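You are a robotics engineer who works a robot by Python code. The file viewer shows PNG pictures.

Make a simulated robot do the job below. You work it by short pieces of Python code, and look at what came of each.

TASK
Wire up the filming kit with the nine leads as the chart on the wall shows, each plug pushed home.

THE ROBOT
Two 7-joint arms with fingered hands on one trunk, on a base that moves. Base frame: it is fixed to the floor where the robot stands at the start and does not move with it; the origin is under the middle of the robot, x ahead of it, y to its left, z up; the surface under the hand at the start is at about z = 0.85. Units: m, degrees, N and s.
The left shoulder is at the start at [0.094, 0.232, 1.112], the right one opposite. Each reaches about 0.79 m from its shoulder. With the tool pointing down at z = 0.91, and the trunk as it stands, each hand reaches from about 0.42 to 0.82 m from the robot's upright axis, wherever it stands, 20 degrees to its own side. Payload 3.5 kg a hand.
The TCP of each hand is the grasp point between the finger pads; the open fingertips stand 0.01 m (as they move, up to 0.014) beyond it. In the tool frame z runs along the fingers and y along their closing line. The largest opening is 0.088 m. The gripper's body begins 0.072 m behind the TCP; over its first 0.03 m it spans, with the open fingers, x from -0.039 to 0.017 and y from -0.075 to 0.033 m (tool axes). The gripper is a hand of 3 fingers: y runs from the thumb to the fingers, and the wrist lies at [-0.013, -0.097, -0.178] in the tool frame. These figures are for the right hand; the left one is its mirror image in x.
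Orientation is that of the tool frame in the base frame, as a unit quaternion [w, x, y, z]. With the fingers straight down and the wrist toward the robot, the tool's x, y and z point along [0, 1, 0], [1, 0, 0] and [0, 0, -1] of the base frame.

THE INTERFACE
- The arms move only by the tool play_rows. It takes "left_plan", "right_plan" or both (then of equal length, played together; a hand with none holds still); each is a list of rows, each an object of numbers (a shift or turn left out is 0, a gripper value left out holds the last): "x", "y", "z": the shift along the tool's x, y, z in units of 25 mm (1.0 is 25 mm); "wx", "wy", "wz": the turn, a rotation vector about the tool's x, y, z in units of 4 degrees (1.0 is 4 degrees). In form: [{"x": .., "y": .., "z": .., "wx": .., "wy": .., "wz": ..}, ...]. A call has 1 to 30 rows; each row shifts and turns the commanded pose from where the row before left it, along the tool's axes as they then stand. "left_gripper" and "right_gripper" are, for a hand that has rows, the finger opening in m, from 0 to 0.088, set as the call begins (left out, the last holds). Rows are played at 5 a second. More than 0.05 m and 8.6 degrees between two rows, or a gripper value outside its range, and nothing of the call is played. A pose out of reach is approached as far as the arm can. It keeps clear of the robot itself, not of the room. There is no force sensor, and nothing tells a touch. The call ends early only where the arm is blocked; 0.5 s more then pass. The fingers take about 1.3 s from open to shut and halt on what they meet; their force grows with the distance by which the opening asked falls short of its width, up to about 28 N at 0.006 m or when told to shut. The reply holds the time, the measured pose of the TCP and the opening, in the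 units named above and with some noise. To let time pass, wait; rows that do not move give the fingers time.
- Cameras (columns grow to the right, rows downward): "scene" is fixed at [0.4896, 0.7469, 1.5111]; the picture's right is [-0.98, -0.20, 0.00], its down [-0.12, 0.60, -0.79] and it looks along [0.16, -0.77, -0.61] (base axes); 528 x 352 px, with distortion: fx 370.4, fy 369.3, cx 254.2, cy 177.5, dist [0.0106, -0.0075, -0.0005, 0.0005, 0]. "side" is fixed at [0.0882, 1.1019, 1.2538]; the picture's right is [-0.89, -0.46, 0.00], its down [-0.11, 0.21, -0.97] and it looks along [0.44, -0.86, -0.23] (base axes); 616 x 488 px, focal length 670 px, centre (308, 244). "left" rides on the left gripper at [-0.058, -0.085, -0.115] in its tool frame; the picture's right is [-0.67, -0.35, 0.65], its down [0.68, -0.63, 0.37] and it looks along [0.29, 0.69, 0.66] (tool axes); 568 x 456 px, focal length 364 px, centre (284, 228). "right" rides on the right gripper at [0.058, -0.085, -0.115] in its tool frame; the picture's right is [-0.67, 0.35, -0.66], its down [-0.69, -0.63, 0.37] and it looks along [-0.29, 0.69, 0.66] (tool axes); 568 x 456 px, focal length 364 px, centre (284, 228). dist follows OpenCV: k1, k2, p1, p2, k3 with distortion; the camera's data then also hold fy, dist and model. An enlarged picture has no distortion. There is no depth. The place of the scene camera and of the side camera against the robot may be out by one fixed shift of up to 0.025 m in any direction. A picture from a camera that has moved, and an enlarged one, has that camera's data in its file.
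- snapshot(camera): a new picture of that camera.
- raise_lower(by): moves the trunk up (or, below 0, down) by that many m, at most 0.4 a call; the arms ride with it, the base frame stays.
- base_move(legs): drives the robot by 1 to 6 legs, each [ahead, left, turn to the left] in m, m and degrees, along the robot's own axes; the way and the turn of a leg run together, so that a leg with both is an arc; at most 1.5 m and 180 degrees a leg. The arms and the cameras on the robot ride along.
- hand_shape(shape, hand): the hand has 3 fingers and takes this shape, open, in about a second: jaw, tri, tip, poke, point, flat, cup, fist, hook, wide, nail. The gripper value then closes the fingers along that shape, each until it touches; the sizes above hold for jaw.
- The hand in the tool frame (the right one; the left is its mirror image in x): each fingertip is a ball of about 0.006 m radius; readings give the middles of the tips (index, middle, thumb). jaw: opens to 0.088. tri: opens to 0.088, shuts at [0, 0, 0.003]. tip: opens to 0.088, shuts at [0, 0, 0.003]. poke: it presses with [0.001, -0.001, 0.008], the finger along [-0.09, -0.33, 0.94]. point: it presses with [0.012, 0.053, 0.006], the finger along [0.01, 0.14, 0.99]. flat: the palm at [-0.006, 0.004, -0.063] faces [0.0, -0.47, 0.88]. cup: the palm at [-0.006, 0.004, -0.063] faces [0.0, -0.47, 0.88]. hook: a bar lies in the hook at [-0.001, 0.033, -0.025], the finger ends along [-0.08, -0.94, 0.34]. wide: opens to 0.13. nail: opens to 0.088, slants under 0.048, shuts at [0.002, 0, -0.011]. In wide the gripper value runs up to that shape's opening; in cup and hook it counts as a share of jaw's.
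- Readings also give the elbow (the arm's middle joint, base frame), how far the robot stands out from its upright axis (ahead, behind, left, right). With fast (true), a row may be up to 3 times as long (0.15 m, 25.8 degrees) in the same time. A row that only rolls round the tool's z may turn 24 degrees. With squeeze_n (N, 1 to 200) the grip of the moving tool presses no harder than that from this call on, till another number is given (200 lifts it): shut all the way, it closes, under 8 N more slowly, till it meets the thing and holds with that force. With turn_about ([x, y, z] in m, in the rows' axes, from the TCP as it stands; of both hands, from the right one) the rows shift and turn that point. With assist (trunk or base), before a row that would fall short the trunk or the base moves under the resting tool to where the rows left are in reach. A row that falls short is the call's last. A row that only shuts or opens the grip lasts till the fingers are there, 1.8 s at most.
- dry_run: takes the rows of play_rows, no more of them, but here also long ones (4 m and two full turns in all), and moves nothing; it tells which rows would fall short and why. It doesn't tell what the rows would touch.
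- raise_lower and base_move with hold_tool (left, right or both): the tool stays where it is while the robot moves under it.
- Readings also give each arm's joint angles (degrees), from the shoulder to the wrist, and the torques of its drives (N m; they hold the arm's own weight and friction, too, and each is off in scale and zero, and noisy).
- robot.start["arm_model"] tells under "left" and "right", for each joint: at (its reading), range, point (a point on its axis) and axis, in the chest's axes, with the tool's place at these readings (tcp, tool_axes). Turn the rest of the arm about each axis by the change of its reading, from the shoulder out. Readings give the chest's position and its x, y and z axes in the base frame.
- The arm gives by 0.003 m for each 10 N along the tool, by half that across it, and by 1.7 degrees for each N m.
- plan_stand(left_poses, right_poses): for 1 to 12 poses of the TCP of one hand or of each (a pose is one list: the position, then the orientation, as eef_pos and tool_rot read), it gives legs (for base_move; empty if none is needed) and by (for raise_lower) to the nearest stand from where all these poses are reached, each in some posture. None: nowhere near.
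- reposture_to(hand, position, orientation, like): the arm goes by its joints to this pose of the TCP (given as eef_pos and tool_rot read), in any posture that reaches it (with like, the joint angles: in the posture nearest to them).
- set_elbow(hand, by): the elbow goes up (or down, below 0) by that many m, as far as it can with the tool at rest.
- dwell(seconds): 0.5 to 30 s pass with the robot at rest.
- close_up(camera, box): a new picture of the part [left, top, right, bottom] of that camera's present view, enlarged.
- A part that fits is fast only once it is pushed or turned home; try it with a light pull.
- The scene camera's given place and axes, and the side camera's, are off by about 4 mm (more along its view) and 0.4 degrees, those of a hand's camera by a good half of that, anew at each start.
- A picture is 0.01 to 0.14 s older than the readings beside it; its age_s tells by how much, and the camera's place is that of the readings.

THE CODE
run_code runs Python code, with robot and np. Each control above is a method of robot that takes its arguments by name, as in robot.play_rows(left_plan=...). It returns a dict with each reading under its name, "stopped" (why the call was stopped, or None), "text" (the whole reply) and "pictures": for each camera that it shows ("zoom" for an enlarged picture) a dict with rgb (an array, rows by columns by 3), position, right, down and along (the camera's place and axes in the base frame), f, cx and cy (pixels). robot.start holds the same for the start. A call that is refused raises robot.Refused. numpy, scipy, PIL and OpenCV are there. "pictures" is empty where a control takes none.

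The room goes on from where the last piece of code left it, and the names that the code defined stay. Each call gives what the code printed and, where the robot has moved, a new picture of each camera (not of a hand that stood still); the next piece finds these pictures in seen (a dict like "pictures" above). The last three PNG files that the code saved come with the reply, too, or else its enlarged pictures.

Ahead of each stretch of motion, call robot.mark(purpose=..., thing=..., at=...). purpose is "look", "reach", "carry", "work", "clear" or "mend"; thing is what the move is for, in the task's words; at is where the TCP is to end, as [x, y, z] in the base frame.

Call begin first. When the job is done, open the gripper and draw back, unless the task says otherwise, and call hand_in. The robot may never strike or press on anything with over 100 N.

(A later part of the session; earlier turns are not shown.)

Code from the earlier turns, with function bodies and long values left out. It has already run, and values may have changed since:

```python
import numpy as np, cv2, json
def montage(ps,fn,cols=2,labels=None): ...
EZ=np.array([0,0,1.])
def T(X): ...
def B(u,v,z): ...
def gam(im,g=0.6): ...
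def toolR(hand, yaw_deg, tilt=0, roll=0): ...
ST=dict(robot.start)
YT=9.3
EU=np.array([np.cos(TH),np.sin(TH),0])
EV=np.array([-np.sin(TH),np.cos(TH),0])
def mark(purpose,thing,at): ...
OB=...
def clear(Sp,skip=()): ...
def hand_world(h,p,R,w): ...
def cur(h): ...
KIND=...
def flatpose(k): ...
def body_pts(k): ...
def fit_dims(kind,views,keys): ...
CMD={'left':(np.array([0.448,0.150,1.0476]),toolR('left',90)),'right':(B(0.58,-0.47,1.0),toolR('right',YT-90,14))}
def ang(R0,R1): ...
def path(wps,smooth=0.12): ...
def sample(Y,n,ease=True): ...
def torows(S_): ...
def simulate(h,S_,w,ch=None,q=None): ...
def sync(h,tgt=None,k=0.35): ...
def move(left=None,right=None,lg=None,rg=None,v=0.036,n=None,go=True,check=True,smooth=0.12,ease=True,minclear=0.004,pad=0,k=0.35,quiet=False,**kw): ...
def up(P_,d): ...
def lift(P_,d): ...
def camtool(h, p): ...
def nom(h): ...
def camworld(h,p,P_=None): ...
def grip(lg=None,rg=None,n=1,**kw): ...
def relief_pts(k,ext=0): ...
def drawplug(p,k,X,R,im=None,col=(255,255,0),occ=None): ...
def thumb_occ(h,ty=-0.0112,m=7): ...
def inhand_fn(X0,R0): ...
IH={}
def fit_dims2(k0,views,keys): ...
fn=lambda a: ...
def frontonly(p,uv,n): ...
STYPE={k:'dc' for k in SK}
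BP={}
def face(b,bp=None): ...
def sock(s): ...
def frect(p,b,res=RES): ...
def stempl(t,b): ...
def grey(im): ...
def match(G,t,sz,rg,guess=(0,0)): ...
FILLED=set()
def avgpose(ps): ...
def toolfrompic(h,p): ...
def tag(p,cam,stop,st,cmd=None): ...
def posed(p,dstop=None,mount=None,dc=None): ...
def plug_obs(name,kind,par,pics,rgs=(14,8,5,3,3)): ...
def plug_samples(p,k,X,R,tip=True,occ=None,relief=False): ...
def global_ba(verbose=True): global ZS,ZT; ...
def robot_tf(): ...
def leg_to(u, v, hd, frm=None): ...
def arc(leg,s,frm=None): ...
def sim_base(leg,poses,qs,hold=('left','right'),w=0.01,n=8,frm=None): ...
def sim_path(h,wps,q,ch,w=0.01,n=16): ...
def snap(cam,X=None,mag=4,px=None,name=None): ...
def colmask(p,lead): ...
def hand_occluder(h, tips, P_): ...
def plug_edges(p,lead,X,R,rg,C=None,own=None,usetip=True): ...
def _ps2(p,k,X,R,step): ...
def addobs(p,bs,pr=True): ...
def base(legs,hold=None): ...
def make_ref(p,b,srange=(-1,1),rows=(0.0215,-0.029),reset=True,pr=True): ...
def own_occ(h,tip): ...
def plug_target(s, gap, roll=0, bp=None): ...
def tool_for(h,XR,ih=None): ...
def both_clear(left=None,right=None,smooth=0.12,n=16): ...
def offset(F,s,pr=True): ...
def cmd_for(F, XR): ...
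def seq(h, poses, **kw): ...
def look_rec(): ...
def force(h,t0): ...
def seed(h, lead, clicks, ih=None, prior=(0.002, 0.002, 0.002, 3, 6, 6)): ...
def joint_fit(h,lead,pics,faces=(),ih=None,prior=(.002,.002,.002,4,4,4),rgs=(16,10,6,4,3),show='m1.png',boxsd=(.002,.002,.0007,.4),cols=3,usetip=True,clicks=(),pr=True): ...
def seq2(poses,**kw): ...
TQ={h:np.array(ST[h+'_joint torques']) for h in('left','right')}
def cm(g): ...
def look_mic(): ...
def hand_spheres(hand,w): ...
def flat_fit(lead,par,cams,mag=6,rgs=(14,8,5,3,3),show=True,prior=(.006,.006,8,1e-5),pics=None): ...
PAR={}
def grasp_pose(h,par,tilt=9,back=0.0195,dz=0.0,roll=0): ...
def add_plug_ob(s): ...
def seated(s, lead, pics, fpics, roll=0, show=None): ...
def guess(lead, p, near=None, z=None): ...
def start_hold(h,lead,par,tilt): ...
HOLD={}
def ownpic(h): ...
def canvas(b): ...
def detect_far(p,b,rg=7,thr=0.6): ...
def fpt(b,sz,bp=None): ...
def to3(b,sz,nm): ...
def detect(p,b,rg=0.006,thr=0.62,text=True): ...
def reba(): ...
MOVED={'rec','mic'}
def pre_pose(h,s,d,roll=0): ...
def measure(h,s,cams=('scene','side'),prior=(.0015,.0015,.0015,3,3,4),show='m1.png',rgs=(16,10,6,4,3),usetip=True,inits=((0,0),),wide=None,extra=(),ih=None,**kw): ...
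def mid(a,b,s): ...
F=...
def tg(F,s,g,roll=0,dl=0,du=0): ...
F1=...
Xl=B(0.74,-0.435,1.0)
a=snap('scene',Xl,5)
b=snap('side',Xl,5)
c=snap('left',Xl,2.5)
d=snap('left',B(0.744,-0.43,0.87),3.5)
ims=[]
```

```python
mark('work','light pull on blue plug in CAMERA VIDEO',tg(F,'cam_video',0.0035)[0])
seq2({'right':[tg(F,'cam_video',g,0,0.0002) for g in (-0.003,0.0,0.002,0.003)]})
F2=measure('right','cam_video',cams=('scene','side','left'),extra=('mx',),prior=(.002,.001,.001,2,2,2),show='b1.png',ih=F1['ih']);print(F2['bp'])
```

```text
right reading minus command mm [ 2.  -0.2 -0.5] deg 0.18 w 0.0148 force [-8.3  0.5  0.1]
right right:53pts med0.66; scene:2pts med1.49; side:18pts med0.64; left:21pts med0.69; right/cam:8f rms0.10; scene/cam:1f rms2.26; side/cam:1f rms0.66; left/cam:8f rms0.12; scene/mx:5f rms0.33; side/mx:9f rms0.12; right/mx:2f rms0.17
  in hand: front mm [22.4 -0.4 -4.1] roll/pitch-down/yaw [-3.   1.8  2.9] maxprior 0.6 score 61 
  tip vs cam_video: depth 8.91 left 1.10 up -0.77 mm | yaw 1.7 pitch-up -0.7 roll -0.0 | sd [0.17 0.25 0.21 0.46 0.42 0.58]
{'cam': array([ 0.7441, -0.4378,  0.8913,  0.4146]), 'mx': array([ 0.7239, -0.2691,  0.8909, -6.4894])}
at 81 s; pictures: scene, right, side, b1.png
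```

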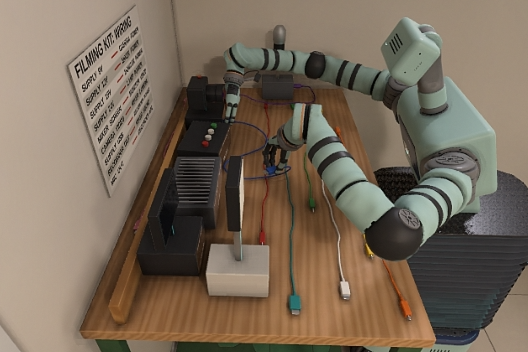

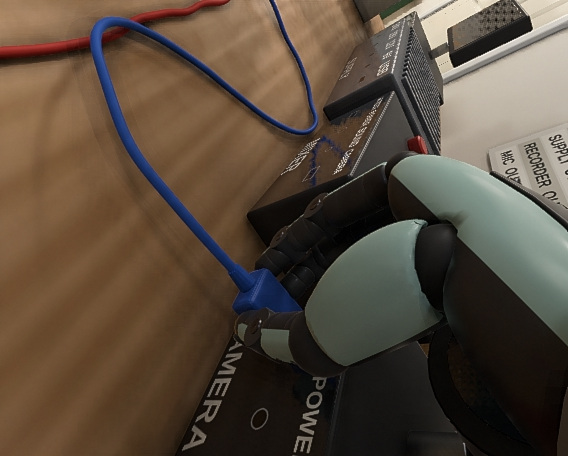

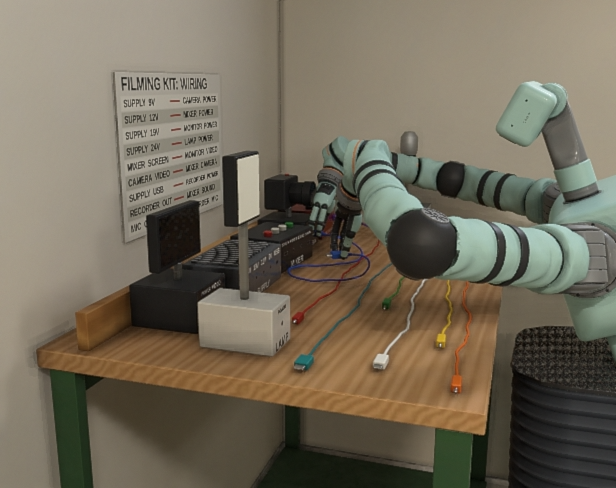

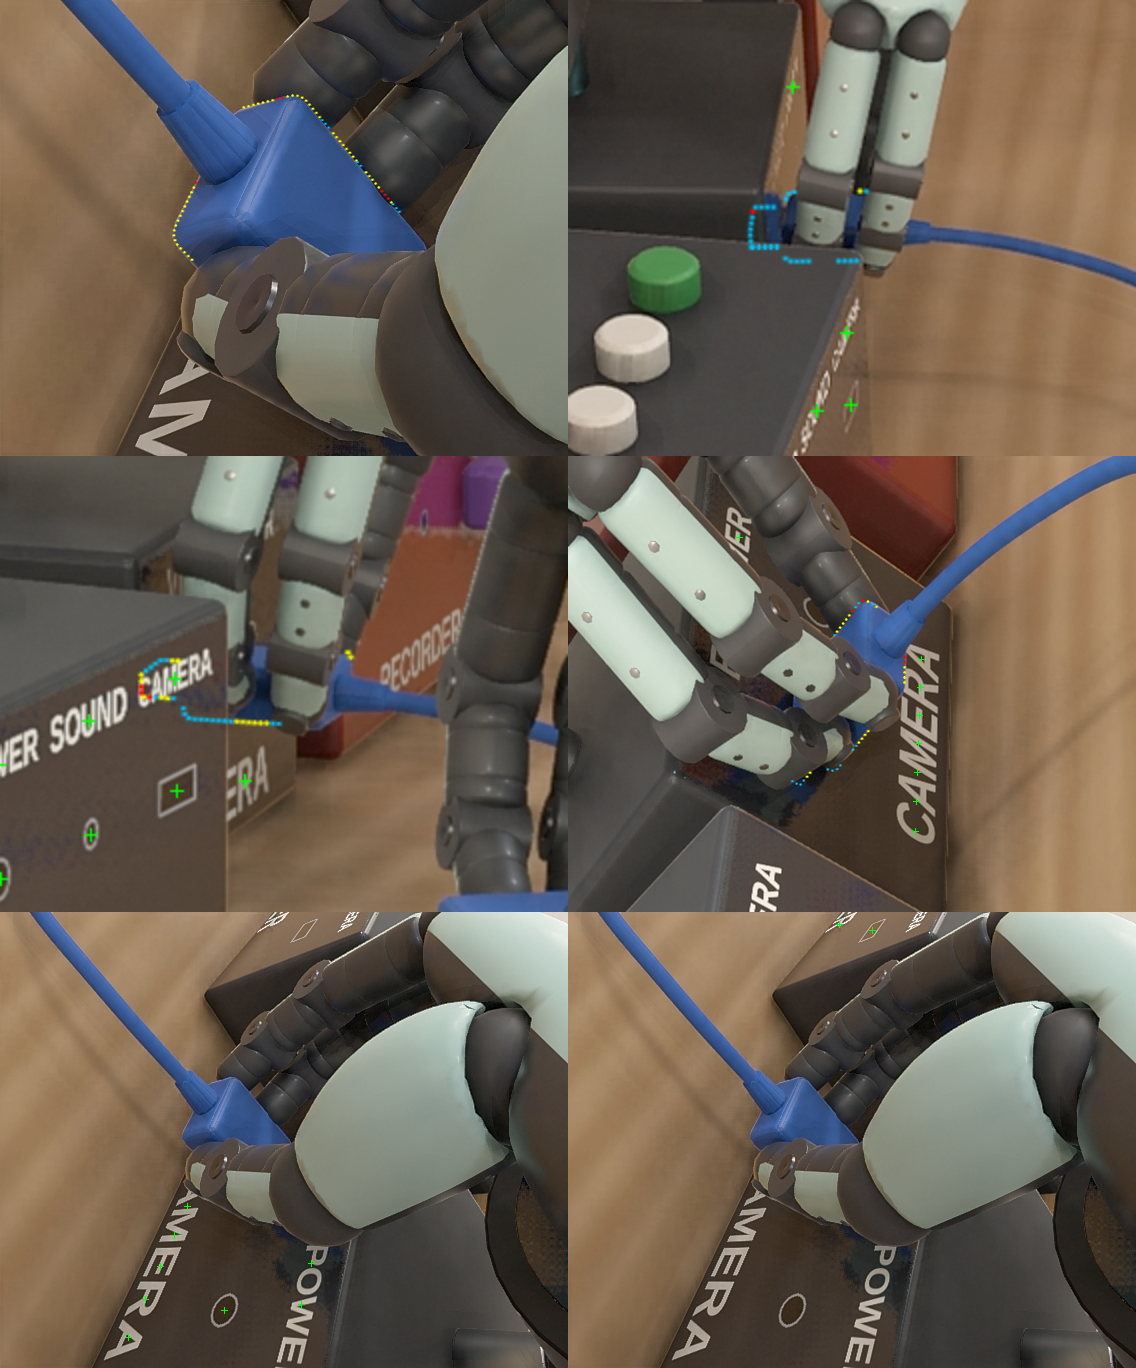

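```python
mark('clear','blue lead plug in CAMERA VIDEO',CMD['right'][0])
grip(rg=0.034)
FILLED.add('cam_video') if isinstance(FILLED,set) else FILLED.append('cam_video')
HOLD['right']=None
a=snap('scene',B(0.607,-0.635,0.857),6);b=snap('side',B(0.607,-0.635,0.857),6);c=snap('scene',B(0.62,-0.25,0.86),2.5);d=snap('side',B(0.62,-0.25,0.86),3)
montage([a,b,c,d],'b2.png',2);print(type(FILLED),type(MOVED))
```

```text
right w 0.0327 [[0.0051, 0.0226, 0.0041], [-0.0109, 0.0233, 0.0041], [-0.0004, -0.0241, 0.0029]] at [ 0.7202 -0.4172  0.8956] vs cmd mm [ 0.7 -0.1  0.3]
<class 'set'> <class 'set'>
at 82 s; pictures: scene, right, side, b2.png
```

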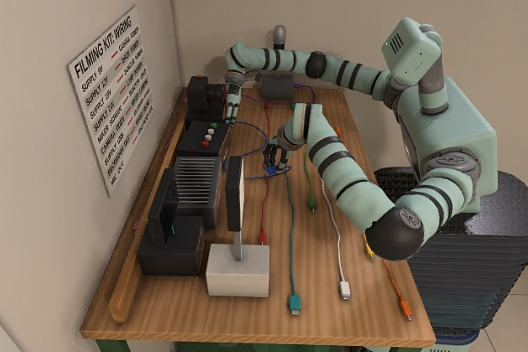

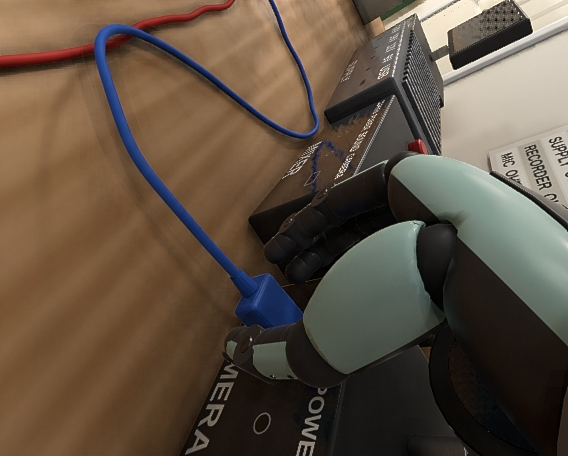

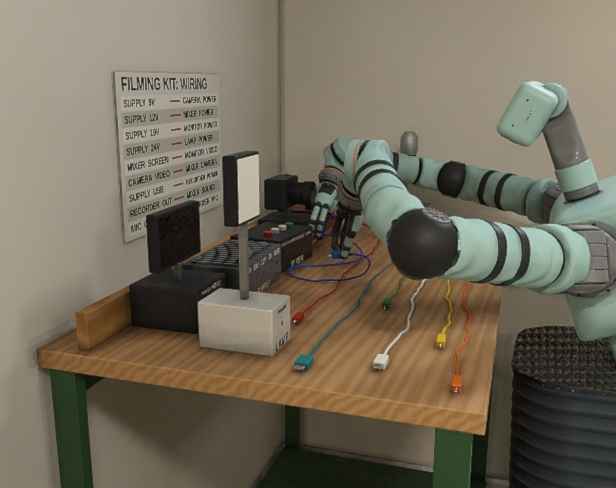

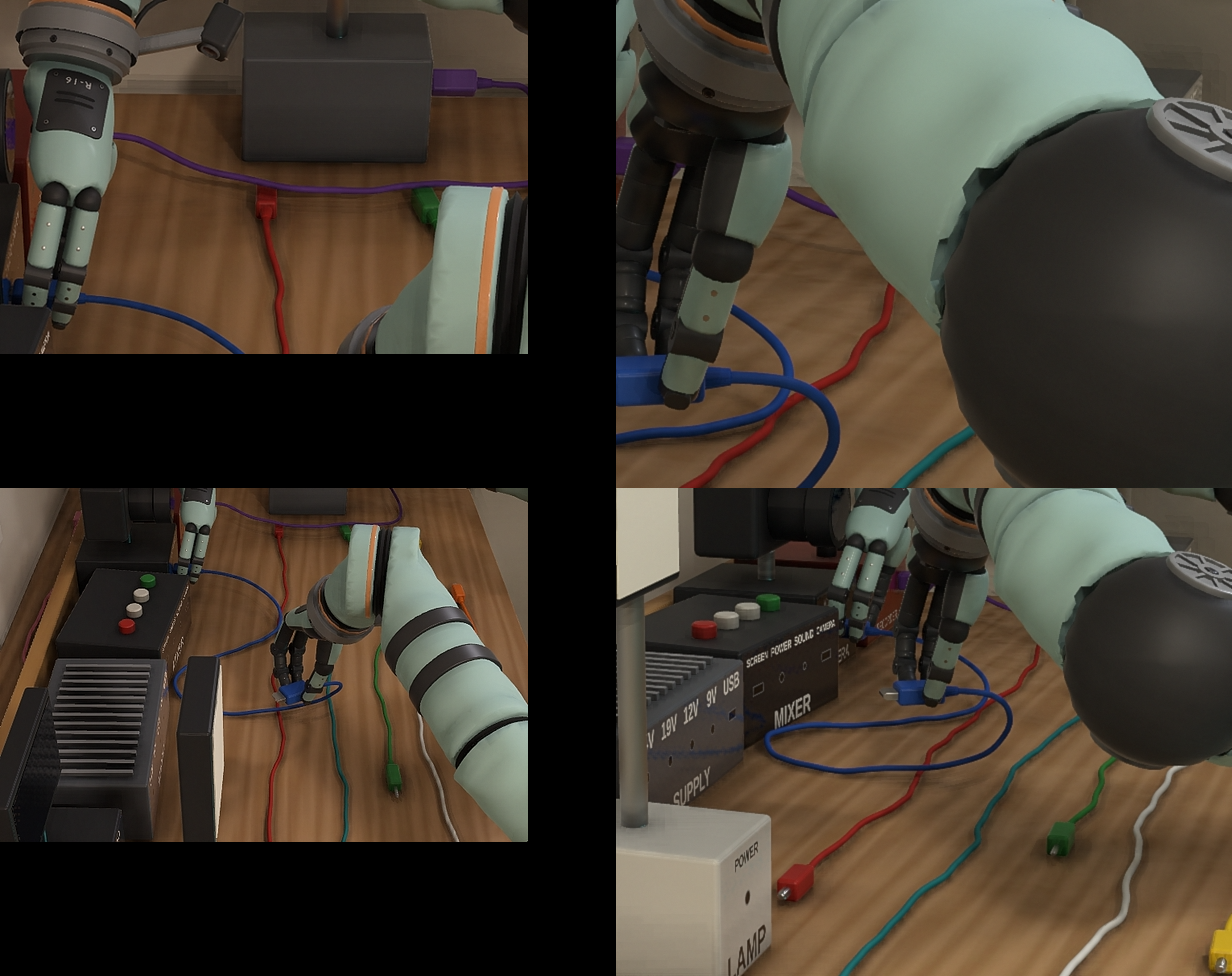

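```python
add_plug_ob('cam_video');BP['cam']=np.array([0.7439,-0.4379,BP['cam'][2],0.40])
Xp=CMD['left'][0]
pics=[ownpic('left'),snap('scene',Xp,6),snap('side',Xp,6)]
FL=joint_fit('left','blue',pics,faces=[(pics[2],'mx'),(pics[1],'mx')],prior=(.002,.002,.002,4,4,5),show='b1.png',cols=2)
g=guess('red',a,B(0.607,-0.62,0.857));print(g)
par,ims=flat_fit('red',[g[0],g[1]-0.012,-90],['scene'],prior=(.006,.008,5,1e-5));montage(ims,'b2.png',1)
```

```text
left left:54pts med0.47; scene:54pts med0.41; side:67pts med0.43; side/mx:5f rms0.10
  in hand: front mm [20.3 -1.7 -3.8] roll/pitch-down/yaw [ 1.4  1.3 -2. ] maxprior 0.1 score 137
[ 0.6056 -0.5974  0.8571]
red [  0.6056  -0.6088 -89.9798] [18]
at 82 s; pictures: b1.png, b2.png
```

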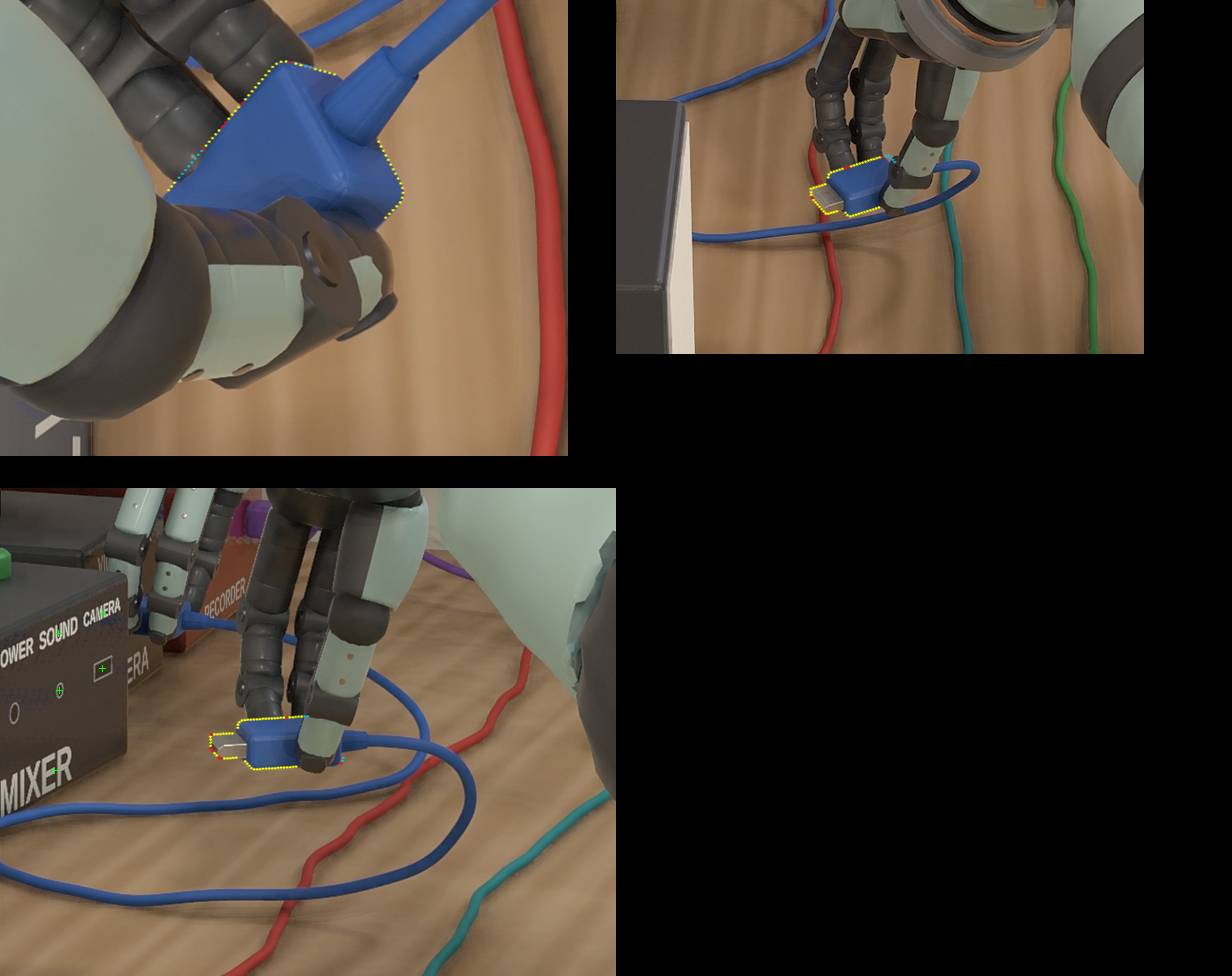

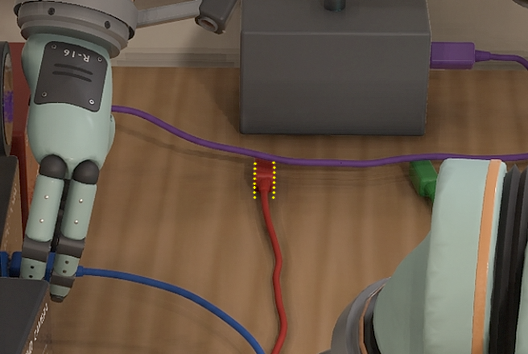

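```python
IH['left']=FL['ih']
PAR['redR']=np.array([0.6056,-0.618,-90.])
c=CMD['right']
Gr=grasp_pose('right',PAR['redR'],9,0.0205)
wR=[(c[0]-0.022*EU+0.012*EZ,c[1]),(c[0]-0.05*EU+0.05*EZ-0.02*EV,toolR('right',YT-12,10)),(B(0.625,-0.54,0.945),toolR('right',YT-62,9)),lift(Gr,0.045)]
Pp=pre_pose('left','mx_cam',0.006)
c,n_,l_=face('mx')
wL=[(B(0.60,-0.20,0.93),toolR('left',YT+12,9)),(Pp[0]-0.04*n_+0.012*EZ+0.006*l_,Pp[1]),Pp]
print(T(Pp[0]),both_clear(wL,wR))
move(left=wL,right=wR,rg=0.028,go=False)
```

```text
[ 0.6826 -0.3215  0.8943] (0.187, 12)
left: hand (0.0197, 'mixerC', 0, 18) arm (0.0684, 'table', 1, 17) joint margin (27, 4, 0) ikerr 0.0002 end [109.  31. -54.  62. 123. -85. -19.] sw -104
right: hand (0.0023, 'plug_cam_video', 24, 0) arm (-0.0193, 'sidewall', 5, 18) joint margin (19, 5, 0) ikerr 0.0001 end [114.  96. -79. 113. 100. -82.  67.] sw 84
18 rows; ['every row is in reach']
at 82 s; pictures: scene, side
```

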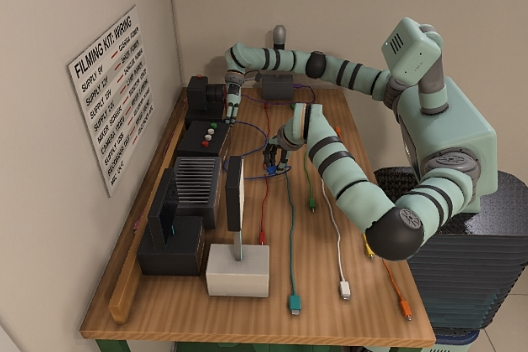

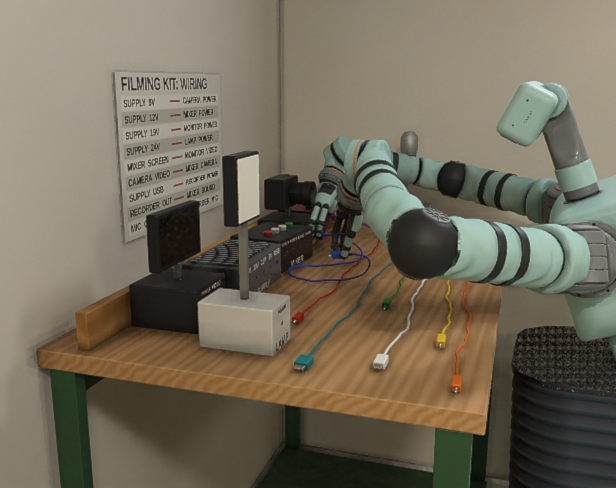

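```python
c=CMD['right']
wR=[(c[0]-0.022*EU+0.014*EZ,c[1]),(B(0.65,-0.465,0.94),toolR('right',YT-15,10))]
mark('carry','blue lead plug to MIXER CAMERA',Pp[0])
print(both_clear(wL,wR))
r=move(left=wL,right=wR,rg=0.034,minclear=0.001,pad=1)
if r:
    TQ['left']=np.array(ST['left_joint torques'])
    F=measure('left','mx_cam',cams=('scene','side','right'),extra=(),prior=(.001,.001,.001,3,3,3),show='b1.png')
```

```text
(0.064, 13)
left: hand (0.0197, 'mixerC', 0, 10) arm (0.0684, 'table', 1, 9) joint margin (27, 4, 0) ikerr 0.0001 end [109.  31. -54.  62. 123. -85. -19.] sw -104
right: hand (0.0053, 'plug_cam_video', 24, 0) arm (0.0268, 'michead', 9, 8) joint margin (19, 5, 0) ikerr 0.0001 end [108.  75. -63.  87. 140. -82. -19.] sw 94
10 rows; ['every row is in reach']
left at [ 0.6832 -0.3238  0.8958] err mm [ 0.6 -2.3  1.5] deg 0.14 w 0.015 q [109.0, 31.2, -53.1, 62.3, 122.5, -85.9, -17.8] elbow [ 0.4846 -0.0103  0.9895]
right at [ 0.6502 -0.4653  0.9398] err mm [ 0.2 -0.3 -0.2] deg 0.14 w 0.0324 q [107.7, 74.7, -62.0, 87.3, 140.2, -83.3, -17.7] elbow [ 0.3641 -0.6935  1.0388]
left left:55pts med0.82; scene:29pts med0.79; side:41pts med0.44; right:24pts med0.44; left/mx:6f rms0.16; scene/mx:6f rms0.19; side/mx:8f rms0.11; right/mx:1f rms0.36
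  in hand: front mm [20.6 -1.9 -3.9] roll/pitch-down/yaw [ 0.8  0.9 -1.6] maxprior 0.8 score 109 
  tip vs mx_cam: depth -4.20 left -1.84 up 1.49 mm | yaw 0.5 pitch-up 0.4 roll -0.6 | sd [0.16 0.22 0.17 0.38 0.3  0.52]
at 85 s; pictures: scene, right, left, side, b1.png
```

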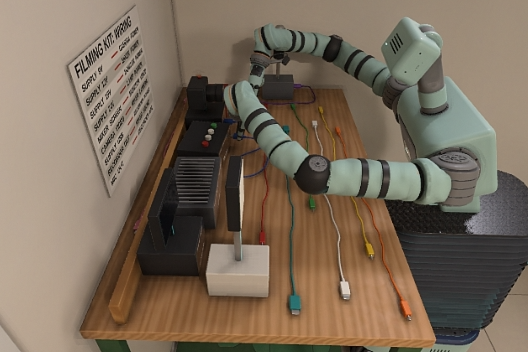

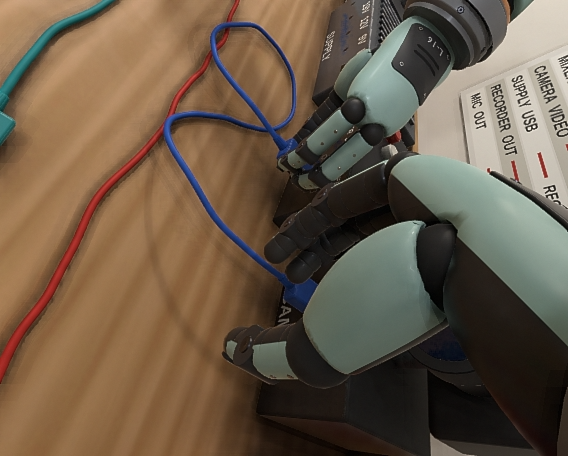

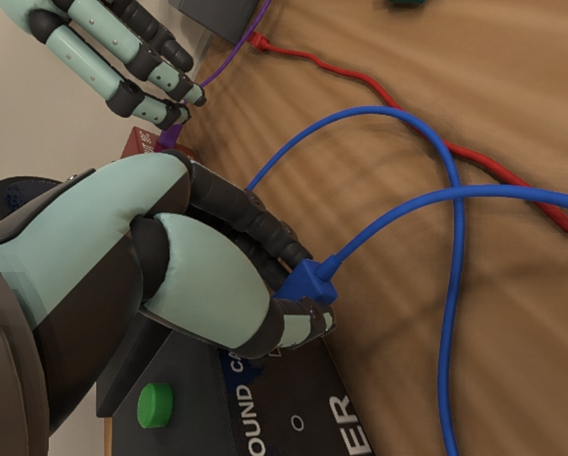

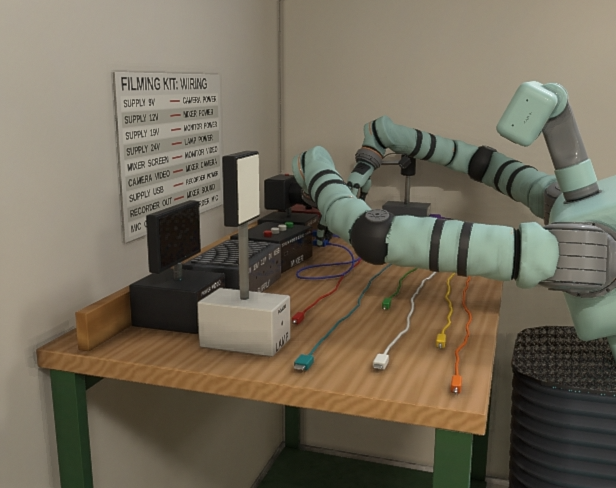

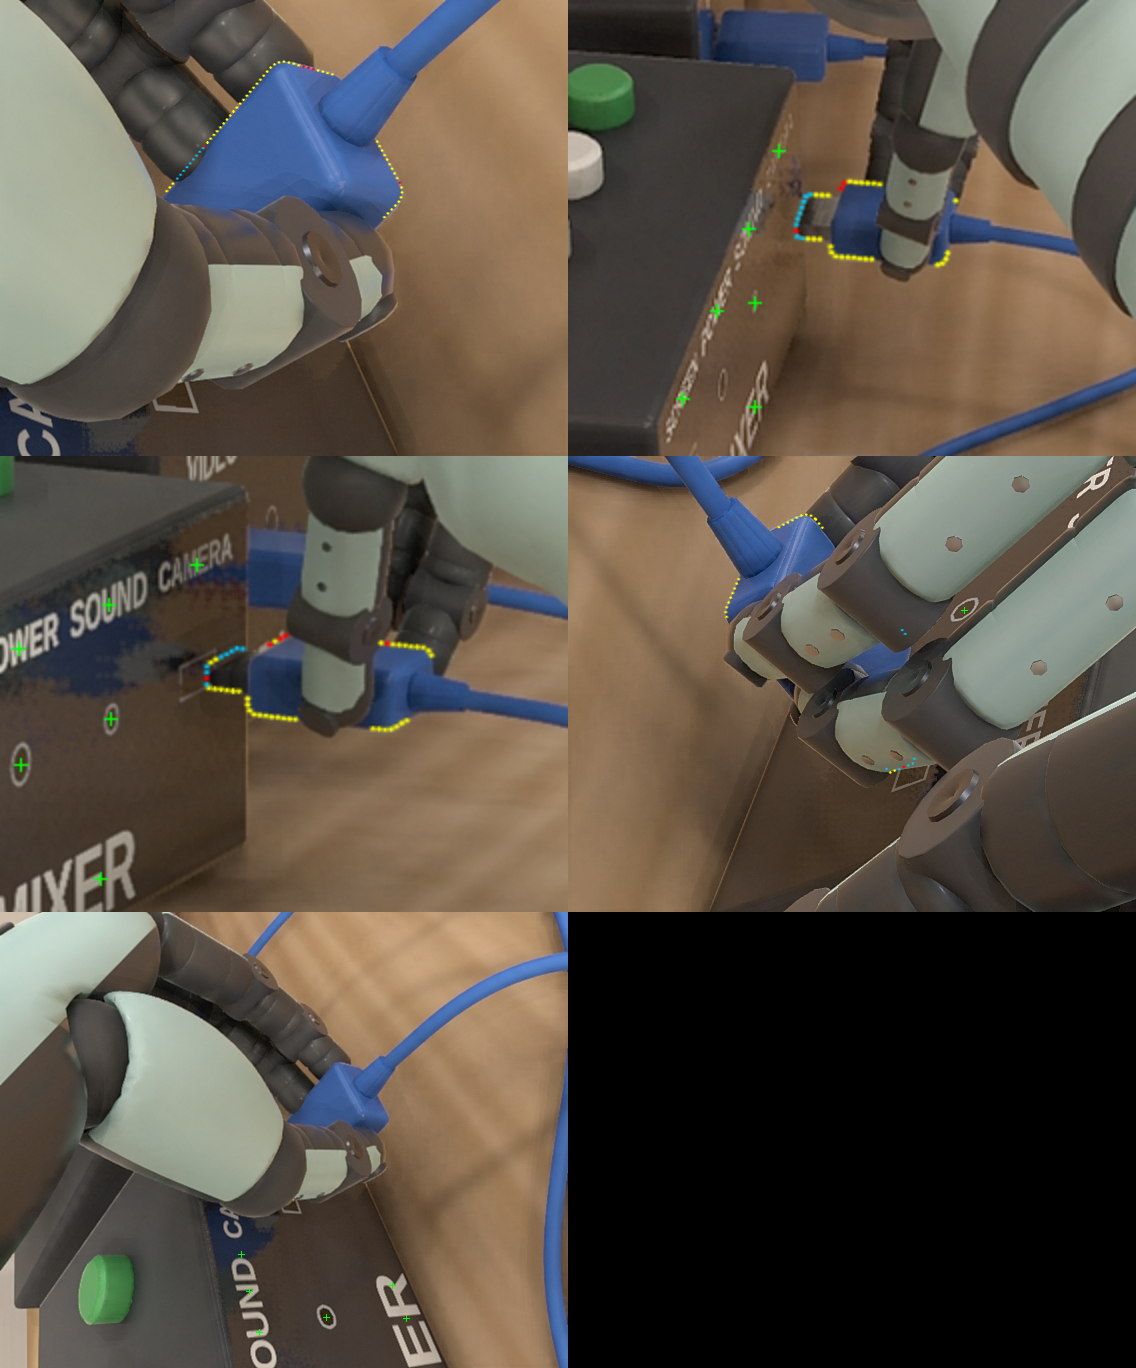

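```python
Xs=sock('cam_video')-0.012*EU
ps=[snap('scene',Xs,6),snap('side',Xs,6),snap('right',Xs,4),snap('left',Xs,4)]
pw=snap('right',px=(298,330),mag=1.55)
ims,bp=seated('cam_video','blue',[ps[0],ps[1],ps[2]],[ps[0],ps[1],pw])
def crop2(i,k=2,c=None):
    H,W=i.shape[:2];cx,cy=c or (W//2,H//2);w,h=int(284/k),int(228/k)
    return cv2.resize(i[max(0,cy-h):cy+h,max(0,cx-w):cx+w],None,fx=k,fy=k,interpolation=cv2.INTER_CUBIC)
montage([crop2(gam(ps[0]['rgb']),4),crop2(ims[0],4),ps[2],ims[2],crop2(ims[1]),ps[3]],'b2.png',2)
```

```text
cam_video/blue: gap -0.09 +- 0.38 mm, roll -0, pts [23, 16, 18] face [1, 2, 2] box [ 0.744  -0.4382  0.891   0.2743]
at 85 s; pictures: b2.png
```

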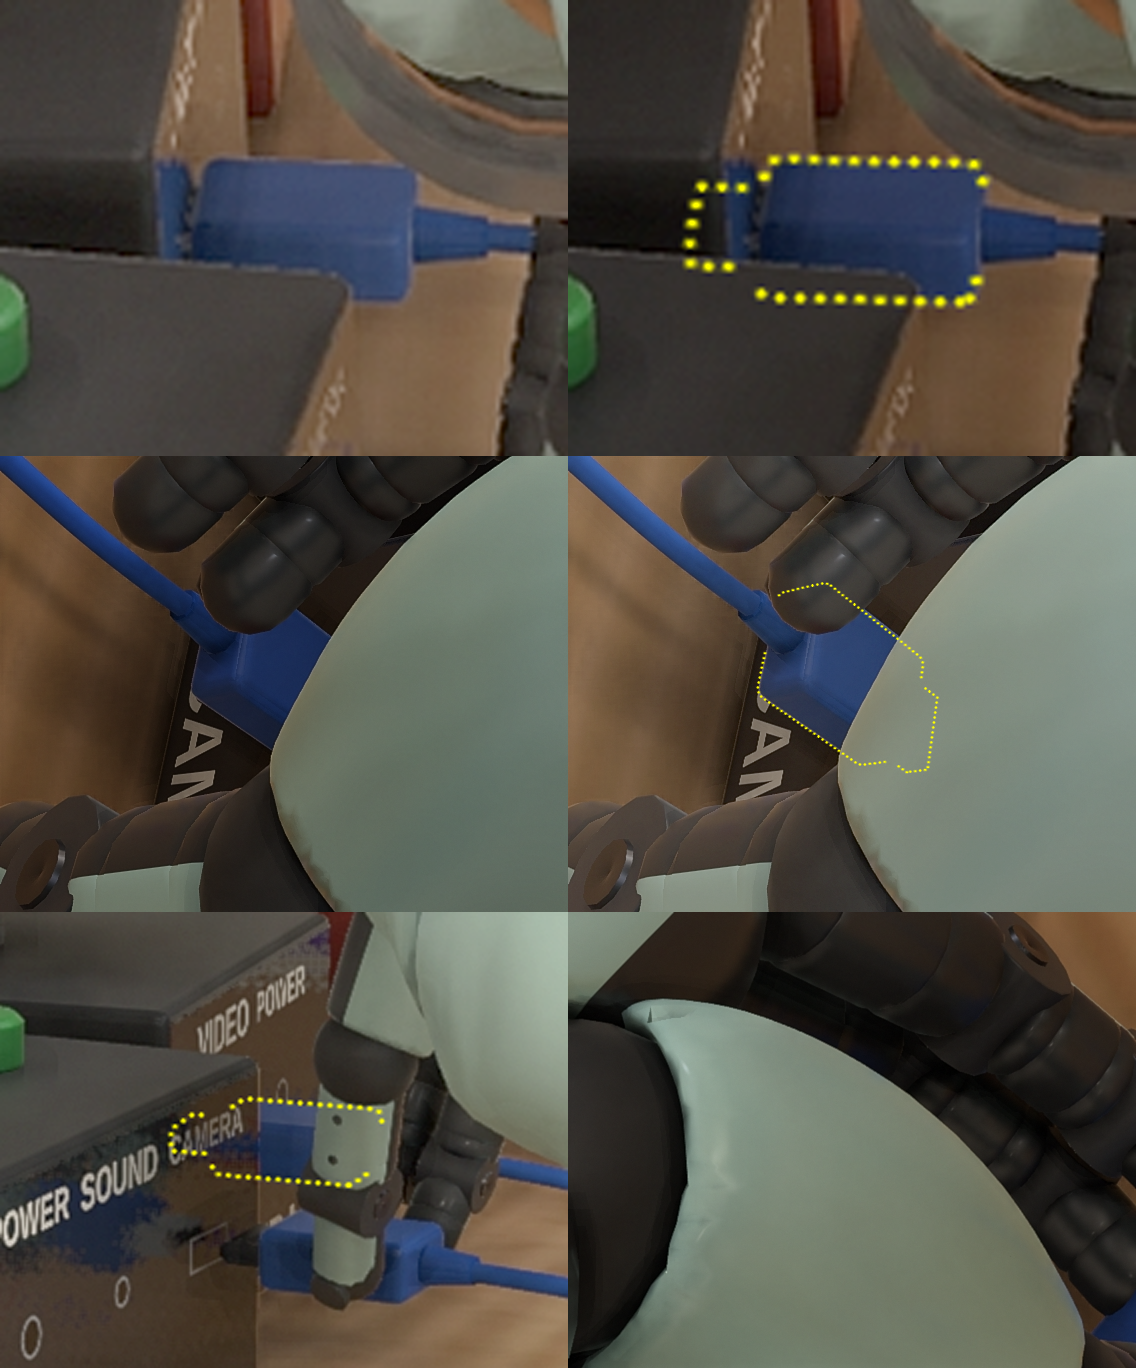

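```python
def align_enter(F,s,cams,roll=0,extra=(),d=0.0025,tol=1.1,show='b1.png',gend=0.001,**kw):
    h=F['h'];tl=KIND[STYPE[s]]['tl']
    for it in range(3):
        o=F['off']
        if max(abs(o[1]),abs(o[2]))<tol and it>0 or (max(abs(o[1]),abs(o[2]))<0.7 and max(abs(o[3]),abs(o[4]))<2): break
        if it==2: print('not aligned');return F,None
        P=tg(F,s,tl+min(d,max(0.0015,-o[0]/1000)),roll);seq(h,[mid(CMD[h],P,0.6),P]);TQ[h]=np.array(ST[h+'_joint torques']);IH[h]=F['ih']
        F=measure(h,s,cams=cams,extra=extra,prior=(.0007,.0007,.0007,1.5,1.5,1.5),show=show,**kw)
    IH[h]=F['ih'];mark('work',f'{HOLD[h]} plug into {NAME[s]}',tg(F,s,0,roll)[0])
    gs=np.linspace(tl+0.0012,gend,max(3,int(np.ceil((tl-gend)/0.0035))+1))
    seq2({h:[tg(F,s,g,roll) for g in gs]})
    F1=measure(h,s,cams=cams,extra=extra,prior=(.0015,.001,.001,2,2,2),show=show,usetip=False,**kw);print(F1['bp'])
    return F,F1
NAME={'mx_screen':'MIXER SCREEN','mx_power':'MIXER POWER','mx_sound':'MIXER SOUND','mx_cam':'MIXER CAMERA','cam_video':'CAMERA VIDEO','cam_power':'CAMERA POWER','su_usb':'SUPPLY USB','su_9':'SUPPLY 9V','su_12':'SUPPLY 12V','su_19':'SUPPLY 19V','su_24':'SUPPLY 24V','mon_video':'MONITOR VIDEO','mon_power':'MONITOR POWER','lamp':'LAMP POWER','rec_mic':'RECORDER MIC','mic':'MIC OUT','rec_power':'RECORDER POWER','rec_out':'RECORDER OUT'}
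F,F1=align_enter(F,'mx_cam',('scene','side','right'))
```

```text
left reading minus command mm [1.  1.1 0.4] deg 0.32 w 0.015 torques [15.82, 3.57, 4.7, 0.8, 0.16, 0.3, -0.03]
left left:55pts med0.99; scene:30pts med0.90; side:40pts med0.43; right:23pts med0.44; left/mx:7f rms0.20; scene/mx:5f rms0.29; side/mx:8f rms0.12; right/mx:1f rms0.36
  in hand: front mm [20.6 -1.9 -3.8] roll/pitch-down/yaw [ 1.   0.6 -1.4] maxprior 1.1 score 104 
  tip vs mx_cam: depth -2.61 left 1.13 up 0.07 mm | yaw 0.1 pitch-up 0.6 roll 0.1 | sd [0.15 0.21 0.17 0.38 0.3  0.51]
left reading minus command mm [-0.1  0.1  0.8] deg 0.38 w 0.015 torques [16.3, 3.54, 4.78, 0.64, 0.19, 0.25, -0.04]
left left:55pts med0.89; scene:30pts med0.62; side:42pts med0.34; right:25pts med0.40; left/mx:7f rms0.18; scene/mx:5f rms0.22; side/mx:8f rms0.11; right/mx:1f rms0.28
  in hand: front mm [20.6 -1.8 -3.9] roll/pitch-down/yaw [ 0.9  0.8 -1.3] maxprior 0.6 score 110 
  tip vs mx_cam: depth -2.84 left 0.72 up 0.06 mm | yaw 0.2 pitch-up -0.1 roll 0.0 | sd [0.15 0.21 0.16 0.37 0.28 0.49]
left reading minus command mm [-2.  -0.3  0.5] deg 0.26 w 0.015 force [ 7.   0.5 -0.4]
left left:60pts med0.44; scene:21pts med0.66; side:31pts med0.35; right:24pts med0.61; left/mx:7f rms0.19; scene/mx:4f rms0.21; side/mx:8f rms0.12
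  in hand: front mm [18.8 -1.  -4. ] roll/pitch-down/yaw [-0.6  1.1  1. ] maxprior 1.1 score 104 
  tip vs mx_cam: depth 3.66 left 0.04 up 0.29 mm | yaw 2.1 pitch-up -0.6 roll -1.4 | sd [0.2  0.28 0.24 0.41 0.39 0.5 ]
{'mx': array([ 0.7237, -0.2696,  0.8909, -6.49  ])}
at 88 s; pictures: scene, left, side, b1.png
```

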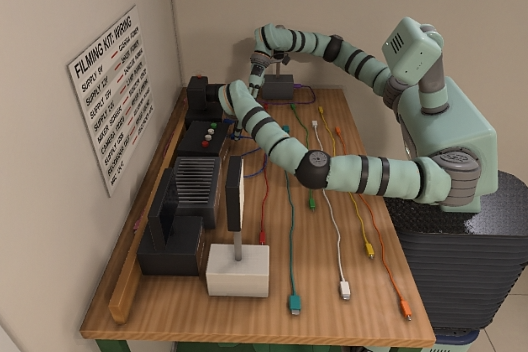

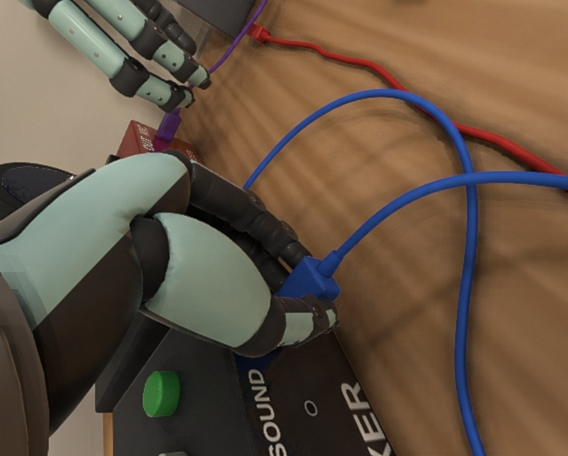

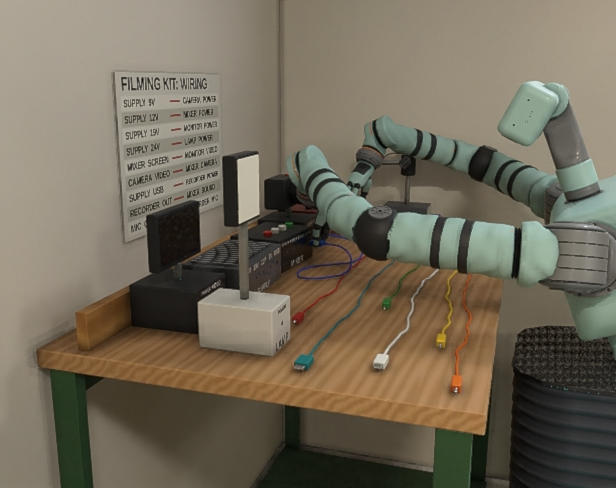

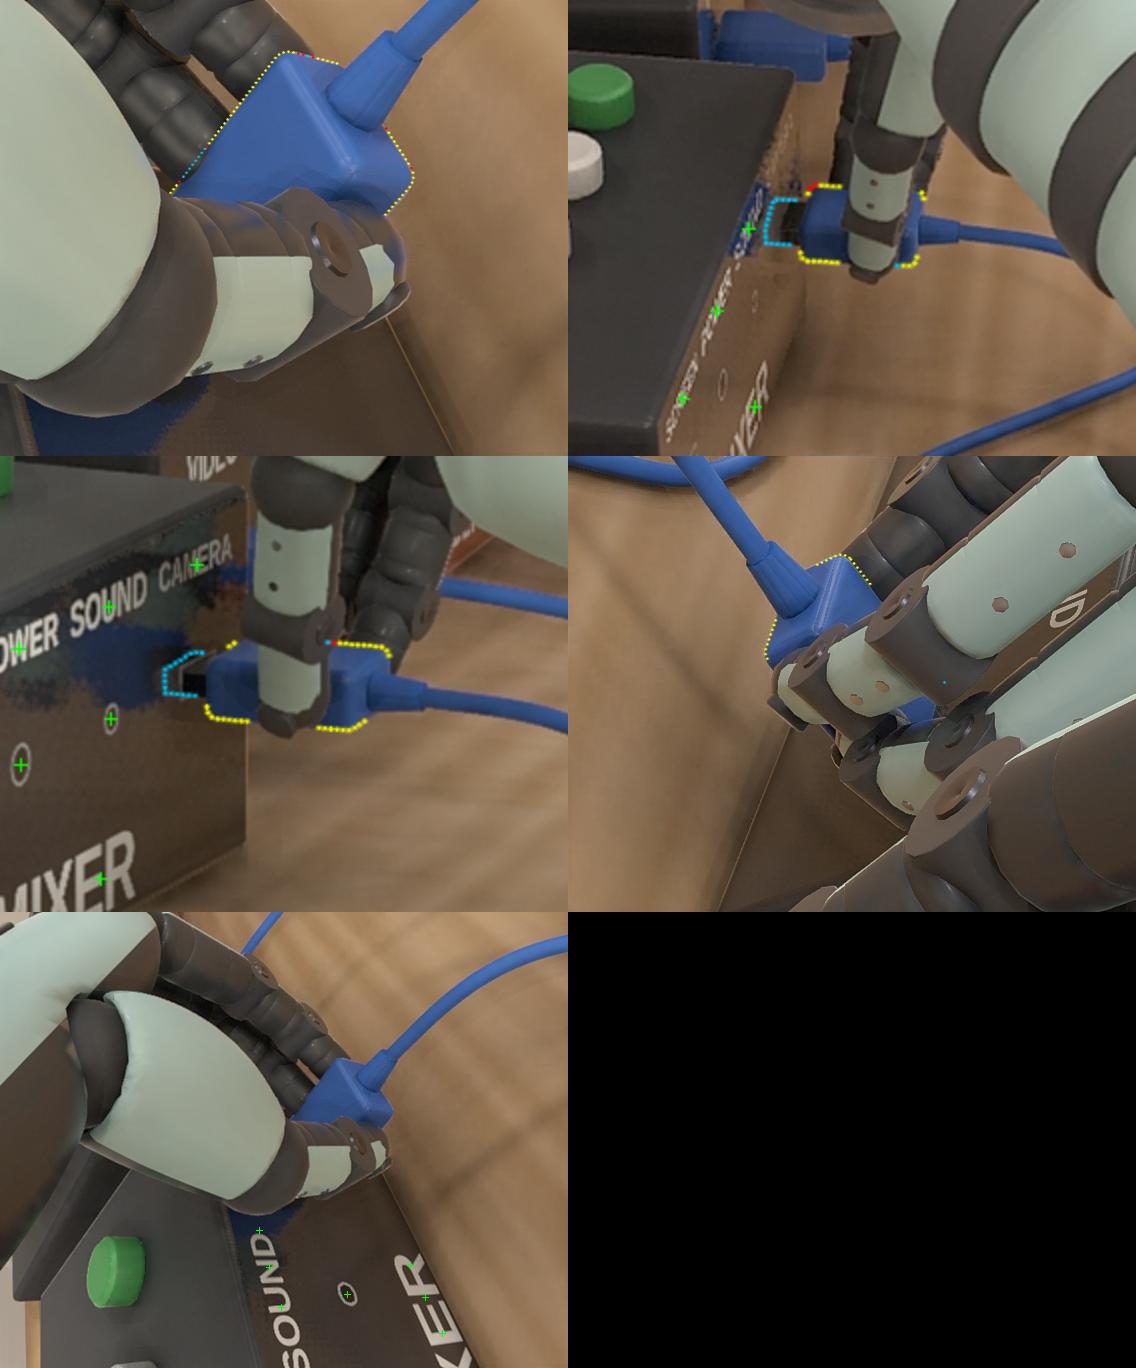

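```python
def push(F,s,gs,cams,Fp,roll=0,extra=(),show='b1.png',**kw):
    h=F['h'];seq2({h:[tg(F,s,g,roll) for g in gs]})
    G=measure(h,s,cams=cams,extra=extra,prior=(.002,.001,.001,2,2,2),show=show,usetip=False,ih=Fp['ih'],**kw);print({k:v.round(4) for k,v in G['bp'].items()});return G
F2=push(F,'mx_cam',(-0.002,-0.005,-0.007),('scene','side','right'),F1)
```

```text
left reading minus command mm [-3.6 -0.8  0.7] deg 0.4 w 0.0141 force [12.6 -0.8 -1.5]
left left:58pts med0.35; scene:21pts med0.60; side:31pts med0.33; right:28pts med0.43; left/mx:7f rms0.15; scene/mx:4f rms0.24; side/mx:7f rms0.11
  in hand: front mm [16.7 -0.8 -4.2] roll/pitch-down/yaw [0.4 0.1 3.8] maxprior 0.8 score 106 
  tip vs mx_cam: depth 8.27 left 0.51 up 0.39 mm | yaw 4.8 pitch-up 0.2 roll -0.5 | sd [0.21 0.3  0.25 0.43 0.41 0.5 ]
{'mx': array([ 0.7239, -0.2697,  0.891 , -6.4963])}
at 89 s; pictures: scene, left, side, b1.png
```

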